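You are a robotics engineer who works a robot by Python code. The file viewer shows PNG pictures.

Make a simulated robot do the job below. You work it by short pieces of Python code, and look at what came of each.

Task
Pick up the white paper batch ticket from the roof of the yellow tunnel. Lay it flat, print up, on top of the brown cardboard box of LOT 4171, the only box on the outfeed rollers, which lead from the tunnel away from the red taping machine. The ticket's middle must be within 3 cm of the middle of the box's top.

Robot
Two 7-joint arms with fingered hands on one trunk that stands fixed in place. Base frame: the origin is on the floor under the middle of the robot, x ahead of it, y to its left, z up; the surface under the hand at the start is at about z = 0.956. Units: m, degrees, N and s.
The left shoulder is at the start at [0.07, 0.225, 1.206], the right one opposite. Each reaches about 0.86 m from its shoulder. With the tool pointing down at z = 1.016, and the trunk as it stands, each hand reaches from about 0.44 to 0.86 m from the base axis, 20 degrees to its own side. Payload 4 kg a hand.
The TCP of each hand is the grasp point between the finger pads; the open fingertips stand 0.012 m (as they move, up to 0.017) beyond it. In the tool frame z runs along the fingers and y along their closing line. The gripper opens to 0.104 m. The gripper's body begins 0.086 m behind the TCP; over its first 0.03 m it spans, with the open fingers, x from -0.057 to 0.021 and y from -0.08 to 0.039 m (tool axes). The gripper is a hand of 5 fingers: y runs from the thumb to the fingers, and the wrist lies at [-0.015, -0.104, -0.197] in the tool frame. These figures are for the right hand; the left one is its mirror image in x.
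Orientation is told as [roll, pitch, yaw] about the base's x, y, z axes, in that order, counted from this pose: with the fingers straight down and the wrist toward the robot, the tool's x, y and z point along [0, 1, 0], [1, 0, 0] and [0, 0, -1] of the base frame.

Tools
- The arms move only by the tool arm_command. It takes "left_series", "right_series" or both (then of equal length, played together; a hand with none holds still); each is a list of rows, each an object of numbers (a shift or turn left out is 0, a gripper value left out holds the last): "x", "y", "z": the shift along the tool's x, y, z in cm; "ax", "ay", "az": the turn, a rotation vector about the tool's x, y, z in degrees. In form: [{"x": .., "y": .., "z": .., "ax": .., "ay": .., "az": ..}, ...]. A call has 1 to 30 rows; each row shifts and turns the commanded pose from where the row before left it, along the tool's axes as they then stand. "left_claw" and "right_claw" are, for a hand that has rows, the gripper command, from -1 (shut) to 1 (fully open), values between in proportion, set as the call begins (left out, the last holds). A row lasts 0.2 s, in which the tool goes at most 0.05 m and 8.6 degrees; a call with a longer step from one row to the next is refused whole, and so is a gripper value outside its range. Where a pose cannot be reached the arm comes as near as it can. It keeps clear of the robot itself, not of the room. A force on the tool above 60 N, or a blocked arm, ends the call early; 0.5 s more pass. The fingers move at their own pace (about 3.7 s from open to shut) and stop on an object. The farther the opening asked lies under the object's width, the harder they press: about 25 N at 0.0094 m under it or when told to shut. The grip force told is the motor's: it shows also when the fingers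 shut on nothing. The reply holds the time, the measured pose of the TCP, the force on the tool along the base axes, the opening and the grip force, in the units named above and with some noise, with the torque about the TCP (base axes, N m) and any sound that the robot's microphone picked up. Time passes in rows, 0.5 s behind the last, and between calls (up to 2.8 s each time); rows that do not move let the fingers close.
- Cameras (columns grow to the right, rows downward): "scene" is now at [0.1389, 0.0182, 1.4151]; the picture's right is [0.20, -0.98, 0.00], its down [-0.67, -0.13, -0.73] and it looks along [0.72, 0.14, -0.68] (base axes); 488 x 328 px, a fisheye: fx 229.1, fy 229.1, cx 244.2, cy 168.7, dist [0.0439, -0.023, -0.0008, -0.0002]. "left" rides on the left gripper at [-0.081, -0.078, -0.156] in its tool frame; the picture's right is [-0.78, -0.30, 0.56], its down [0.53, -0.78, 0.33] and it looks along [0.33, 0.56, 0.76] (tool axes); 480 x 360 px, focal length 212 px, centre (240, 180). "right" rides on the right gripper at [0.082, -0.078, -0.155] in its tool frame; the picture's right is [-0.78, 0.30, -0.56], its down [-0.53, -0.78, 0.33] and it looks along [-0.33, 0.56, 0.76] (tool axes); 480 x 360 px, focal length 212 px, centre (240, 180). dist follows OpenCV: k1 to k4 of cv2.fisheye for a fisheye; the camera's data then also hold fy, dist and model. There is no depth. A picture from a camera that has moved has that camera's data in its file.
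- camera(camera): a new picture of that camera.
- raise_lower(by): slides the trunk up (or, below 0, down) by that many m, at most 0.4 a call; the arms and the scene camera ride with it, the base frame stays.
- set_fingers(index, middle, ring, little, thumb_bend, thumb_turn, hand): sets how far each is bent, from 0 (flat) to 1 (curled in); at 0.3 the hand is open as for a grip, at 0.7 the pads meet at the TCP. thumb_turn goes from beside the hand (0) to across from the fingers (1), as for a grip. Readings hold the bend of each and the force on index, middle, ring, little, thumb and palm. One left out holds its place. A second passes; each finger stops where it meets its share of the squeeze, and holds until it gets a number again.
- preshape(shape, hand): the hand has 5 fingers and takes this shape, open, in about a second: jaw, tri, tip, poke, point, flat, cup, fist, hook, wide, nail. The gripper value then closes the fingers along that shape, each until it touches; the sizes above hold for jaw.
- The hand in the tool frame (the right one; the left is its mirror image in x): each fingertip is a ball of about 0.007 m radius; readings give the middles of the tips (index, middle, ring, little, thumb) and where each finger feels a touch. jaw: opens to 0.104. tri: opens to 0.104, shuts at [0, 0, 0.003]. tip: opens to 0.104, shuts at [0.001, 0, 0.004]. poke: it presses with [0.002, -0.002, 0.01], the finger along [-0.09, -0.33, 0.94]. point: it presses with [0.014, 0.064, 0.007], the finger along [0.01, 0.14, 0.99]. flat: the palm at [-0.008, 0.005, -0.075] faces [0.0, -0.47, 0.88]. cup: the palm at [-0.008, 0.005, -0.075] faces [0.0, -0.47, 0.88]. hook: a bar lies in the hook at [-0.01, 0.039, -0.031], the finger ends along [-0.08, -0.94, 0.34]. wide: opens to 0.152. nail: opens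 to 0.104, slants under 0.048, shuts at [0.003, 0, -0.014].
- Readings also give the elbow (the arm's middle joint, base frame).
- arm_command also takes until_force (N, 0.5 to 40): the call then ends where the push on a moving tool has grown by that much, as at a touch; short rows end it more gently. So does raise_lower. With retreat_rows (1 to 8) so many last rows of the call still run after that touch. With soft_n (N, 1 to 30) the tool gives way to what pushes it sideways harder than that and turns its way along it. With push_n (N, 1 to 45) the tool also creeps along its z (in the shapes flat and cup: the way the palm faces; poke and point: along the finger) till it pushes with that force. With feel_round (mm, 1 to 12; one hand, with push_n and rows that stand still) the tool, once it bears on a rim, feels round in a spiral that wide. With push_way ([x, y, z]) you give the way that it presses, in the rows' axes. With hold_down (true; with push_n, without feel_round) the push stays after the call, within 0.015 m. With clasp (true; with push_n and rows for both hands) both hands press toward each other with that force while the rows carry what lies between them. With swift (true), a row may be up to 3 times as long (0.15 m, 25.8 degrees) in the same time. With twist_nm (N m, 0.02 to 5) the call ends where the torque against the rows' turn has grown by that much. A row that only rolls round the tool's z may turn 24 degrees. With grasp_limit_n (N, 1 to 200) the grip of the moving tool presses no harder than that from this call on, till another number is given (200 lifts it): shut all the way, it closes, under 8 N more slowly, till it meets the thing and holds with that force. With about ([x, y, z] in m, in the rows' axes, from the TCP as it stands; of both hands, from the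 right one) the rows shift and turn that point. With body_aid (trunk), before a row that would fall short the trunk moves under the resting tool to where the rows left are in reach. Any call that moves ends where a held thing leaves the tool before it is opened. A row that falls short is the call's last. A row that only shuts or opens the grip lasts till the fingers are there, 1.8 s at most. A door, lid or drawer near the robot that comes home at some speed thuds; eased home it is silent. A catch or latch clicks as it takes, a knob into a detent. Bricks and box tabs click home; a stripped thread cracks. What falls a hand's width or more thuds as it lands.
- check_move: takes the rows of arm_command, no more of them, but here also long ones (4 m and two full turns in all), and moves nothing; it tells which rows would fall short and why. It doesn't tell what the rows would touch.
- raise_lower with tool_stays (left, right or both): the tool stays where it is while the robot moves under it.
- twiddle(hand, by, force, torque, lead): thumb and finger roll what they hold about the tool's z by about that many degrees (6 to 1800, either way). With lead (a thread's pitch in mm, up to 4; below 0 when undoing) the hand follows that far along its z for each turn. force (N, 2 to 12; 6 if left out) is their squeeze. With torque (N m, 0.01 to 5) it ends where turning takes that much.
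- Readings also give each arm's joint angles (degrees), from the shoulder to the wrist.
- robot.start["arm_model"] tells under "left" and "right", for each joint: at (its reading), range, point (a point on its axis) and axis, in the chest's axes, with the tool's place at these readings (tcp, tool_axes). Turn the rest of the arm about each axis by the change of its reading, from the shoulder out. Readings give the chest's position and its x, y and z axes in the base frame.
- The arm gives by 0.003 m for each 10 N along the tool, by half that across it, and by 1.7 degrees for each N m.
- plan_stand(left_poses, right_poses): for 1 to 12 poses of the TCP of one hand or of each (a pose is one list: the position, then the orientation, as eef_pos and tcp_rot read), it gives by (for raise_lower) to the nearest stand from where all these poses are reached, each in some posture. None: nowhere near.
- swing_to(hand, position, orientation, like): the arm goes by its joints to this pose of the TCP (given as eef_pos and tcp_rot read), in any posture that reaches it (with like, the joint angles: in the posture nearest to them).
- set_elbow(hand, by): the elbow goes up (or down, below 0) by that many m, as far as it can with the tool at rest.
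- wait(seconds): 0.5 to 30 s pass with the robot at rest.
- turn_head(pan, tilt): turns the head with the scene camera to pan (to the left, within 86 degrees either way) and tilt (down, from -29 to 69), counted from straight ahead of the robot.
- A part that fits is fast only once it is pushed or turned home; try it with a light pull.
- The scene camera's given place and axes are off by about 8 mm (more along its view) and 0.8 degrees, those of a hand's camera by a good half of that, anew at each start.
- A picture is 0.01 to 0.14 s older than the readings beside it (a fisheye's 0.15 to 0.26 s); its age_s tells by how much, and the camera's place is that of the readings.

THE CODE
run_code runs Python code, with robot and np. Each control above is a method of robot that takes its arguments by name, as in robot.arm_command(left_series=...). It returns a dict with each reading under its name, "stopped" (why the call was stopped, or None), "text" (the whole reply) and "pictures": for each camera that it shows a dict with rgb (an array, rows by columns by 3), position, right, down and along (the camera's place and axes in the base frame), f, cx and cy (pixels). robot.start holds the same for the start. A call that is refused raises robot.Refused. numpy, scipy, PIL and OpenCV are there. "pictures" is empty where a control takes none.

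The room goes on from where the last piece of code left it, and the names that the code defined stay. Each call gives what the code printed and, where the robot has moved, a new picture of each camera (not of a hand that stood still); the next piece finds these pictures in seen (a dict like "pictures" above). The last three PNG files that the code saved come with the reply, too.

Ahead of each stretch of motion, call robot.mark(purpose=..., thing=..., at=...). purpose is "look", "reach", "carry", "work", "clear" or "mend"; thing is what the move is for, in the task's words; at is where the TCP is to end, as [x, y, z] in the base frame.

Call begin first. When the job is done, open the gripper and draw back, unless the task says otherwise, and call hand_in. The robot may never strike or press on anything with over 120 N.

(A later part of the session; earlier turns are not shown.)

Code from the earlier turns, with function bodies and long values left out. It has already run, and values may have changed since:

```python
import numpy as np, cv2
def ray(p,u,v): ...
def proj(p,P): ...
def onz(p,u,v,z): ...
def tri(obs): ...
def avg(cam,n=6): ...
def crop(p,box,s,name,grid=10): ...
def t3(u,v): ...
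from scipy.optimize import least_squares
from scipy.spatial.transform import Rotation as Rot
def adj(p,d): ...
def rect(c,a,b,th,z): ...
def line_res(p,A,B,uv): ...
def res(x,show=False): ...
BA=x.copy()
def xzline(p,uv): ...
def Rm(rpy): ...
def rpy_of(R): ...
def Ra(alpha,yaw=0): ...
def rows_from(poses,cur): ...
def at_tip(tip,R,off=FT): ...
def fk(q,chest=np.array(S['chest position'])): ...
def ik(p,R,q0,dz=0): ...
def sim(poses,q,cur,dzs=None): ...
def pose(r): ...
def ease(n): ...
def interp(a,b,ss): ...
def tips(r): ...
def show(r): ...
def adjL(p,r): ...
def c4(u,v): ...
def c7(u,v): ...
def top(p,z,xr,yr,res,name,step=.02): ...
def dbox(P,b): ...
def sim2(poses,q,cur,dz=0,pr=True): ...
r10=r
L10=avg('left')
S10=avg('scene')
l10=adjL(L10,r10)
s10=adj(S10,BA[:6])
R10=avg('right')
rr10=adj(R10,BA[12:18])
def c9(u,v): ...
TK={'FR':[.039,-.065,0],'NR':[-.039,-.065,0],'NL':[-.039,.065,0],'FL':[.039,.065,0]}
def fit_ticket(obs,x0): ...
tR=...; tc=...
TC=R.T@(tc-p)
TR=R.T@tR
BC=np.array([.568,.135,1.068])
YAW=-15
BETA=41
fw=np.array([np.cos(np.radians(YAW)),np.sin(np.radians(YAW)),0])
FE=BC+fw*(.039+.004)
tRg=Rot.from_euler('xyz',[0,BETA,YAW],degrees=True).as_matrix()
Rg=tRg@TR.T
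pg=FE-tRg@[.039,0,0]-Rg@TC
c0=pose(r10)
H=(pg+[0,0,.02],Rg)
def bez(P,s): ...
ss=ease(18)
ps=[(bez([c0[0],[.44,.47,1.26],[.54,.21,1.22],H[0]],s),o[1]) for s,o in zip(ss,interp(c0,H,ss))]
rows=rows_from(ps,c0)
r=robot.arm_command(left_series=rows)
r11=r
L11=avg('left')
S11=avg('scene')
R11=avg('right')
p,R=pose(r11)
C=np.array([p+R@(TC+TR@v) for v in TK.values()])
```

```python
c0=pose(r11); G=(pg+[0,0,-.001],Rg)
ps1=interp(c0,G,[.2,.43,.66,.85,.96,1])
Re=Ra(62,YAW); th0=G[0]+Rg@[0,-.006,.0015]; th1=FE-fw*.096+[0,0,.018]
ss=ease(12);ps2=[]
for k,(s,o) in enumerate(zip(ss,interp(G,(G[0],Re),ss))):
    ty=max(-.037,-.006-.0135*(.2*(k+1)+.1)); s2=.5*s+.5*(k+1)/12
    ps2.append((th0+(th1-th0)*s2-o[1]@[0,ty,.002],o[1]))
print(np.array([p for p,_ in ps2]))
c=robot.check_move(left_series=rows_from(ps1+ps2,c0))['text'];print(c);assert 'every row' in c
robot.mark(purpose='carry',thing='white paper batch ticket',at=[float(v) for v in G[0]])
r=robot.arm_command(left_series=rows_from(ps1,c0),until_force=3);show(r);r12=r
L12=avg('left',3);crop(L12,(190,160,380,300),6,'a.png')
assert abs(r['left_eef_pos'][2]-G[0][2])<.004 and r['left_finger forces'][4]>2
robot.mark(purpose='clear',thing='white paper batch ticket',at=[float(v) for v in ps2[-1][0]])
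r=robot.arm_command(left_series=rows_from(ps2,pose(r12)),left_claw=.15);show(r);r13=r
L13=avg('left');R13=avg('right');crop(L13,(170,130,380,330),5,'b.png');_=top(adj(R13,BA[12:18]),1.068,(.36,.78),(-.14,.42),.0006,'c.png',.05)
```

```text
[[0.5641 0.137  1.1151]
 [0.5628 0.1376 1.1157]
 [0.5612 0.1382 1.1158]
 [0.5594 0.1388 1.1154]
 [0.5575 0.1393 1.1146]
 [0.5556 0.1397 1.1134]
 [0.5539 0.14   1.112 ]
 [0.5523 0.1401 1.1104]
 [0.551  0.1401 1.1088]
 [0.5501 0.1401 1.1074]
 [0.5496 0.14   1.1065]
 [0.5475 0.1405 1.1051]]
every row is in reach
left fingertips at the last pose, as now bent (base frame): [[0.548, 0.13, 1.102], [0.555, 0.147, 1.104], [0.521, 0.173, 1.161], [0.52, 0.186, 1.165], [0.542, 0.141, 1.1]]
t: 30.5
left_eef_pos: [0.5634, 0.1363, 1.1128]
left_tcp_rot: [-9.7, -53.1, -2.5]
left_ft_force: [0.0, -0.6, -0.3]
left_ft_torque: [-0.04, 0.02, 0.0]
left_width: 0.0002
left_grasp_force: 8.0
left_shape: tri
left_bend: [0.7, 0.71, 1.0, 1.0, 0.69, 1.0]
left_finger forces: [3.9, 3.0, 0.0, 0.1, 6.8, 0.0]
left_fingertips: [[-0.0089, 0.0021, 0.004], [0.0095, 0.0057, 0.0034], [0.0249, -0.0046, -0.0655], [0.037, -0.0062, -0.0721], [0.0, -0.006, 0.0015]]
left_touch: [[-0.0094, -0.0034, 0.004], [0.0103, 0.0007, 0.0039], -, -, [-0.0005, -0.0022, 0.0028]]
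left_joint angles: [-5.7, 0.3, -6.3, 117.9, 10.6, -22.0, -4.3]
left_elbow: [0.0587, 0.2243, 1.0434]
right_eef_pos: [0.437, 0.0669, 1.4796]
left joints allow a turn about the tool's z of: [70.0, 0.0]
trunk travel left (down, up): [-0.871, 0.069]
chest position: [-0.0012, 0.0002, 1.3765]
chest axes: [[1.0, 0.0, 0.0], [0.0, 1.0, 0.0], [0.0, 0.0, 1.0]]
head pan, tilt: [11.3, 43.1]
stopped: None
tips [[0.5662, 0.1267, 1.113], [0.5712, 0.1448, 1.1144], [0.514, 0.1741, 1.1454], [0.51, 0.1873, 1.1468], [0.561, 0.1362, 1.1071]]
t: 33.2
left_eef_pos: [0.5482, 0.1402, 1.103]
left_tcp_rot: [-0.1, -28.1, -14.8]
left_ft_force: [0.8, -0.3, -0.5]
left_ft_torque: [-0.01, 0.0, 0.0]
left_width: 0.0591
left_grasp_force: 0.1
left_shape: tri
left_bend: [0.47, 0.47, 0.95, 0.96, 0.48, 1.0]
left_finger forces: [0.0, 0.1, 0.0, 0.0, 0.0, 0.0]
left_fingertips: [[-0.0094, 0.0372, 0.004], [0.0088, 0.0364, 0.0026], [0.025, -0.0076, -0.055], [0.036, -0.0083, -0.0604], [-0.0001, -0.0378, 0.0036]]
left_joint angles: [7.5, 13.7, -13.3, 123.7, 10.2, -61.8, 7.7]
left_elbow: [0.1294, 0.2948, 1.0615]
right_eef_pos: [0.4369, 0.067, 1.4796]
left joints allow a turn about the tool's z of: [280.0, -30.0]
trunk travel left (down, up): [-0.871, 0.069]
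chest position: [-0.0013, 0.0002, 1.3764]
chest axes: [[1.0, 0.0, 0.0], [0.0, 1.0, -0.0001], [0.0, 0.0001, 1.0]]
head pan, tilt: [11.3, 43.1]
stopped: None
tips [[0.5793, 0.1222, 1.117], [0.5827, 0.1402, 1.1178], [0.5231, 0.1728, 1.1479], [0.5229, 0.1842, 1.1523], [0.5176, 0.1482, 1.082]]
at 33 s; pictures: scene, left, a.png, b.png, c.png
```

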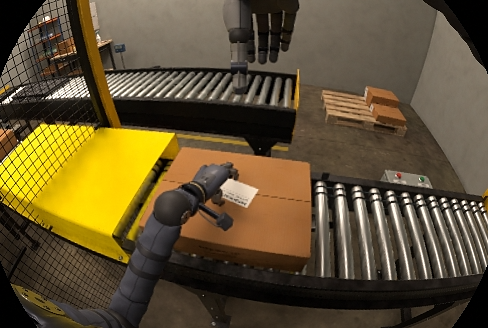

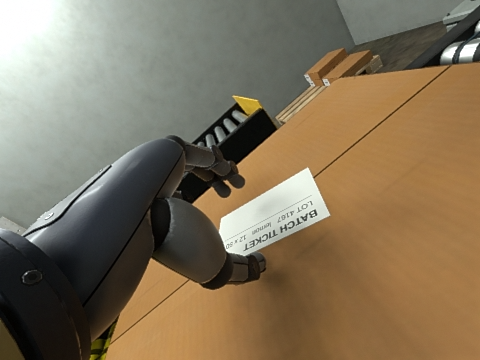

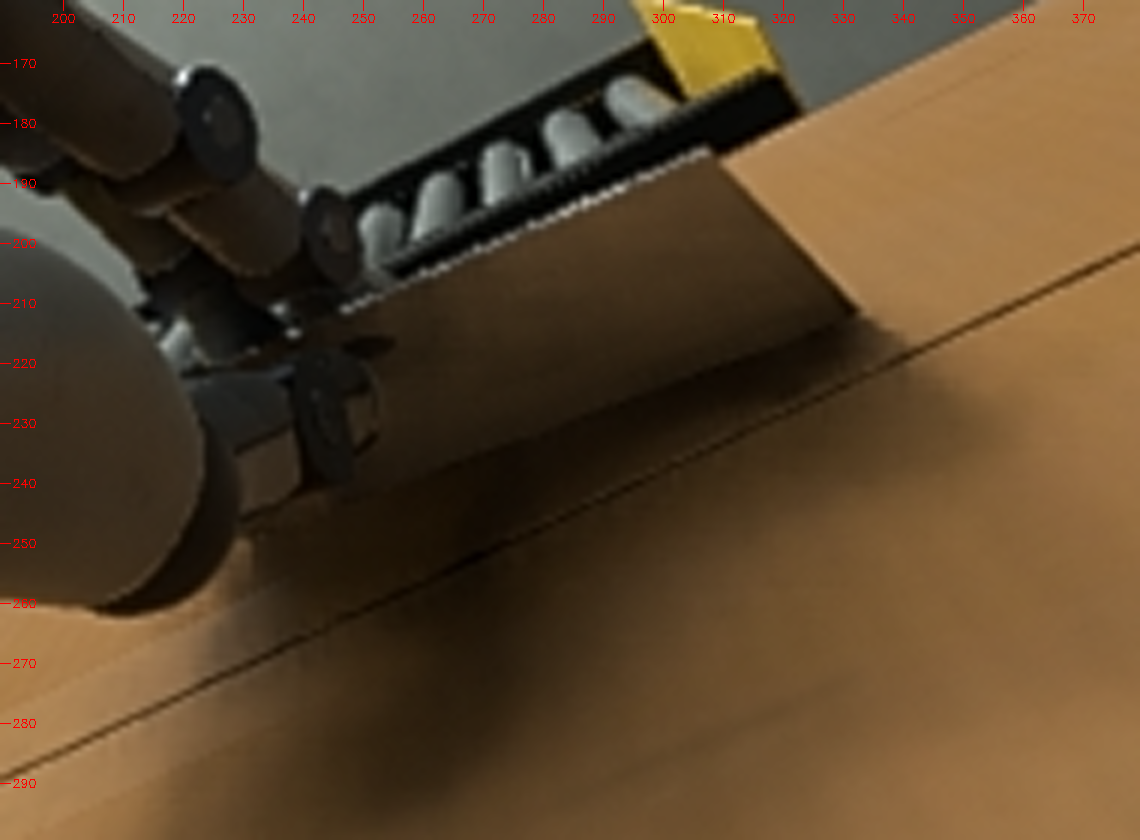

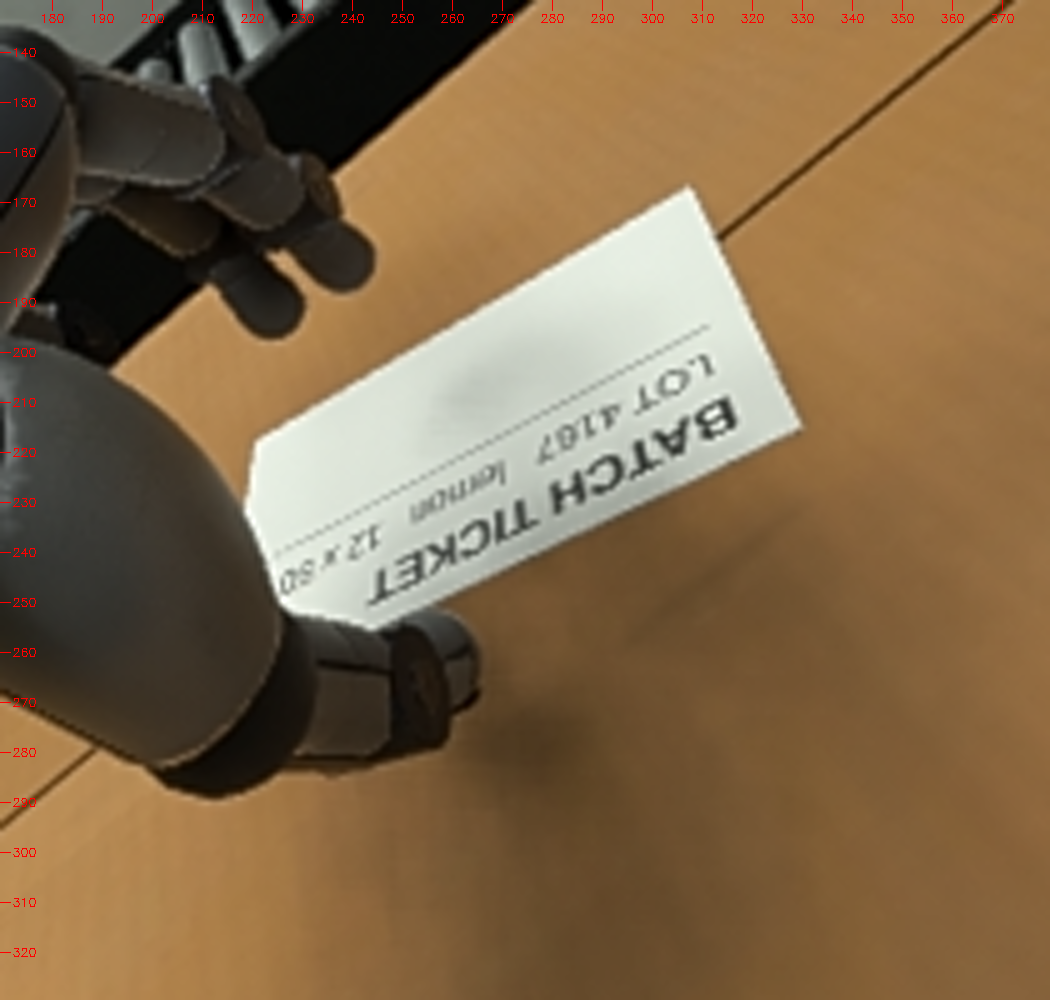

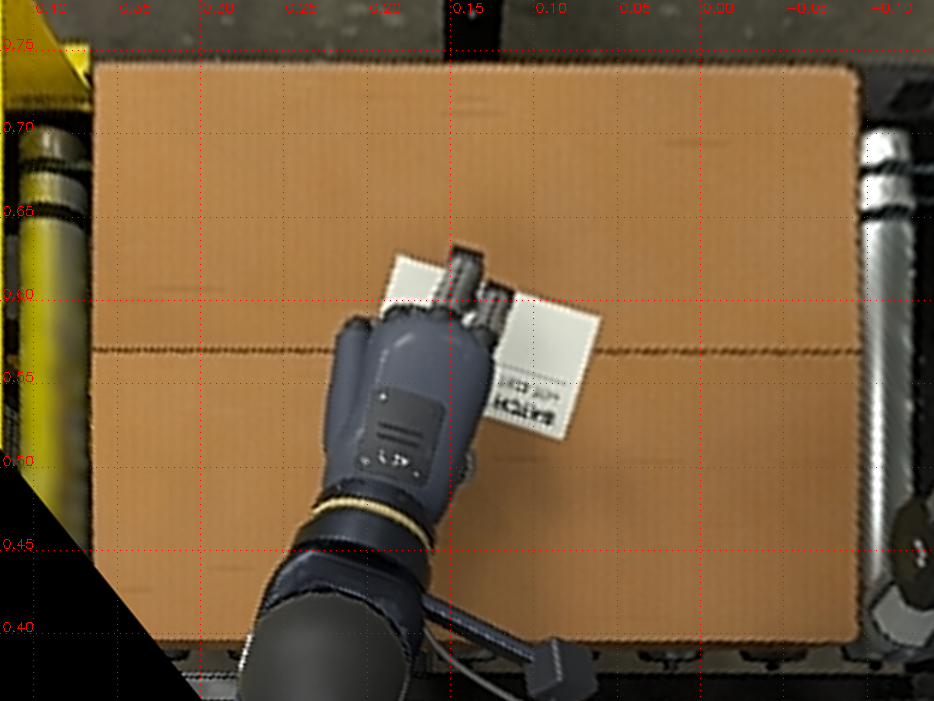

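```python
c0=pose(r13); E=np.array([.52,.25,1.24])
ps=[(bez([c0[0],c0[0]+[-.012,.005,.08],E],s),c0[1]) for s in ease(8)]
rows=rows_from(ps,c0);c=robot.check_move(left_series=rows)['text'];print(c);assert 'every row' in c
robot.mark(purpose='clear',thing='white paper batch ticket',at=[float(v) for v in E])
r=robot.arm_command(left_series=rows,left_claw=1);show(r);r14=r
R14=avg('right');S14=avg('scene')
for p,nm in [(adj(R14,BA[12:18]),'a.png'),(adj(S14,BA[:6]),'b.png')]:
    a=top(p,1.068,(.36,.78),(-.14,.42),.0006,nm,.05)
    m=((a[...,2]>135)&(a[...,0]>150)).astype(np.uint8);m[:200]=0;m[500:]=0;m[:,:320]=0;m[:,650:]=0
    cn=max(cv2.findContours(m,0,1)[0],key=cv2.contourArea);(u,v),(w,h),an=cv2.minAreaRect(cn)
    print('ticket middle',.78-v*.0006,.42-u*.0006,'size',w*.0006,h*.0006)
```

```text
every row is in reach
left fingertips at the last pose, as now bent (base frame): [[0.551, 0.232, 1.255], [0.555, 0.249, 1.256], [0.496, 0.282, 1.287], [0.494, 0.293, 1.291], [0.489, 0.257, 1.221]]
t: 35.1
left_eef_pos: [0.52, 0.2511, 1.2405]
left_tcp_rot: [-0.1, -28.1, -14.8]
left_ft_force: [0.7, -0.1, -0.6]
left_ft_torque: [0.01, 0.04, 0.0]
left_width: 0.0993
left_grasp_force: 0.1
left_shape: tri
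left_bend: [0.3, 0.3, 0.95, 0.96, 0.33, 0.97]
left_finger forces: [0.0, 0.1, 0.0, 0.0, 0.0, 0.0]
left_fingertips: [[-0.0085, 0.0583, 0.0035], [0.0086, 0.0588, 0.0041], [0.025, -0.0076, -0.055], [0.036, -0.0083, -0.0604], [-0.0006, -0.0582, 0.0018]]
left_joint angles: [19.4, 27.4, 7.0, 133.9, 37.3, -84.4, 6.8]
left_elbow: [0.1838, 0.3807, 1.1064]
right_eef_pos: [0.4372, 0.067, 1.4795]
left joints allow a turn about the tool's z of: [220.0, -80.0]
trunk travel left (down, up): [-0.871, 0.069]
chest position: [-0.001, 0.0003, 1.3764]
chest axes: [[1.0, 0.0, -0.0002], [0.0, 1.0, -0.0001], [0.0002, 0.0001, 1.0]]
head pan, tilt: [11.3, 43.1]
stopped: None
tips [[0.5691, 0.2293, 1.2649], [0.5742, 0.2457, 1.2646], [0.4949, 0.2837, 1.2854], [0.4947, 0.2951, 1.2898], [0.471, 0.2634, 1.2115]]
ticket middle 0.5718581359863282 0.13193598632812503 size 0.1280714080810547 0.07709246520996094
ticket middle 0.5756607055664062 0.133246142578125 size 0.1291235412597656 0.07832958068847655
at 35 s; pictures: scene, left, a.png, b.png
```

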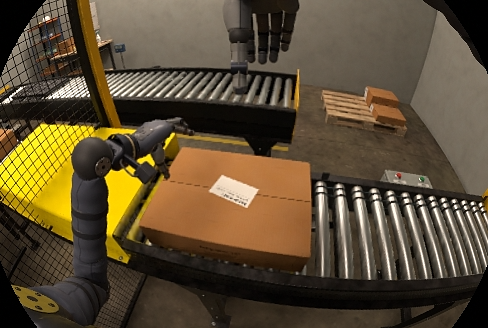

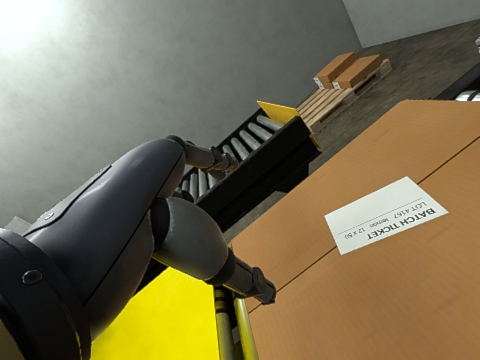

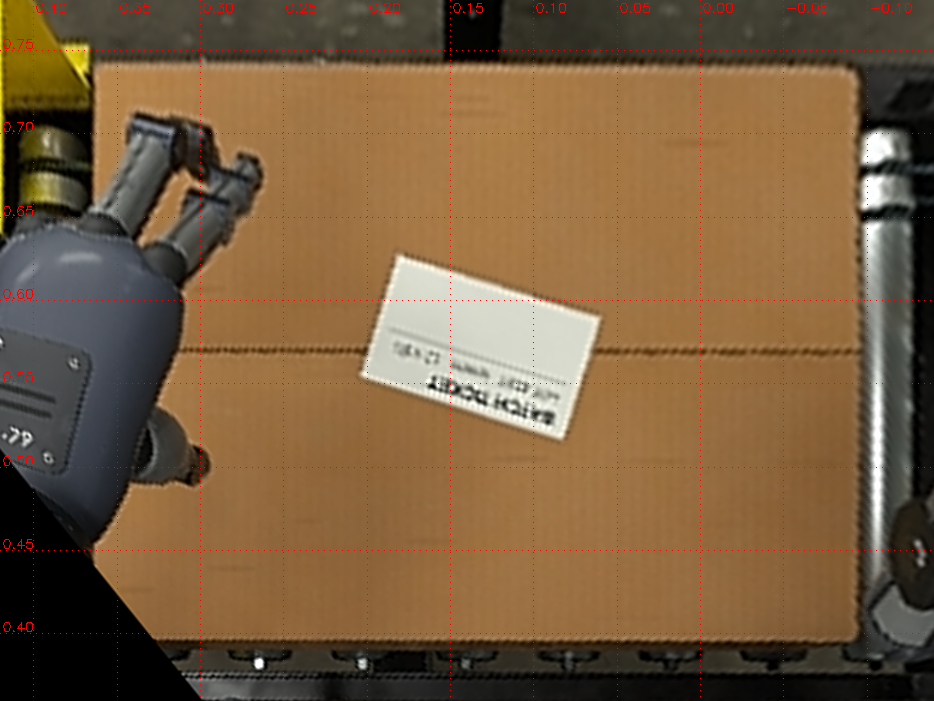

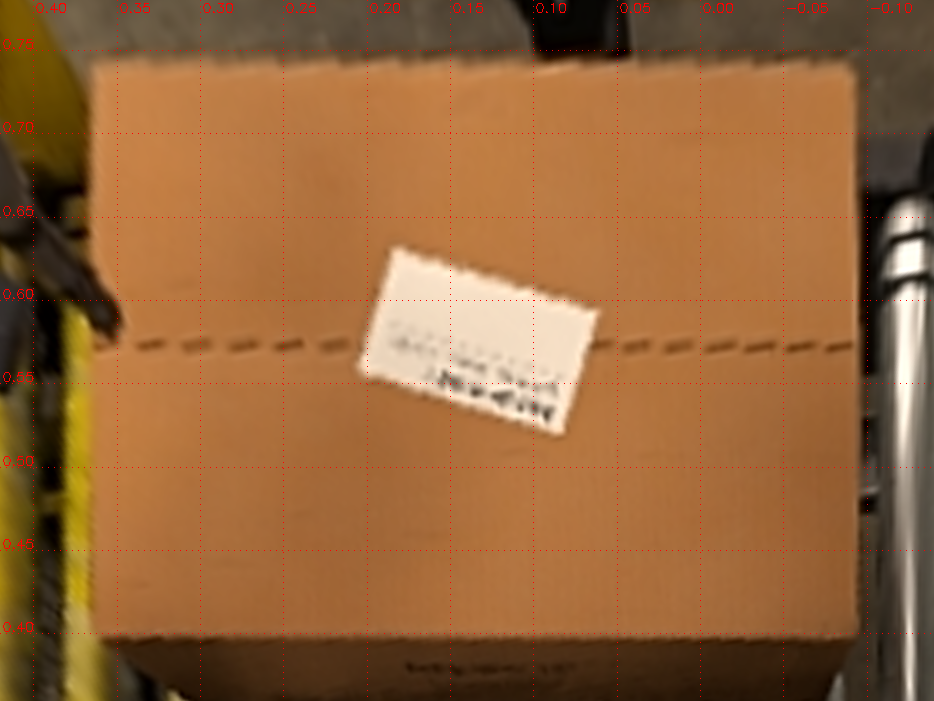

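Request:
hand_in()

```text
Handed in.
```

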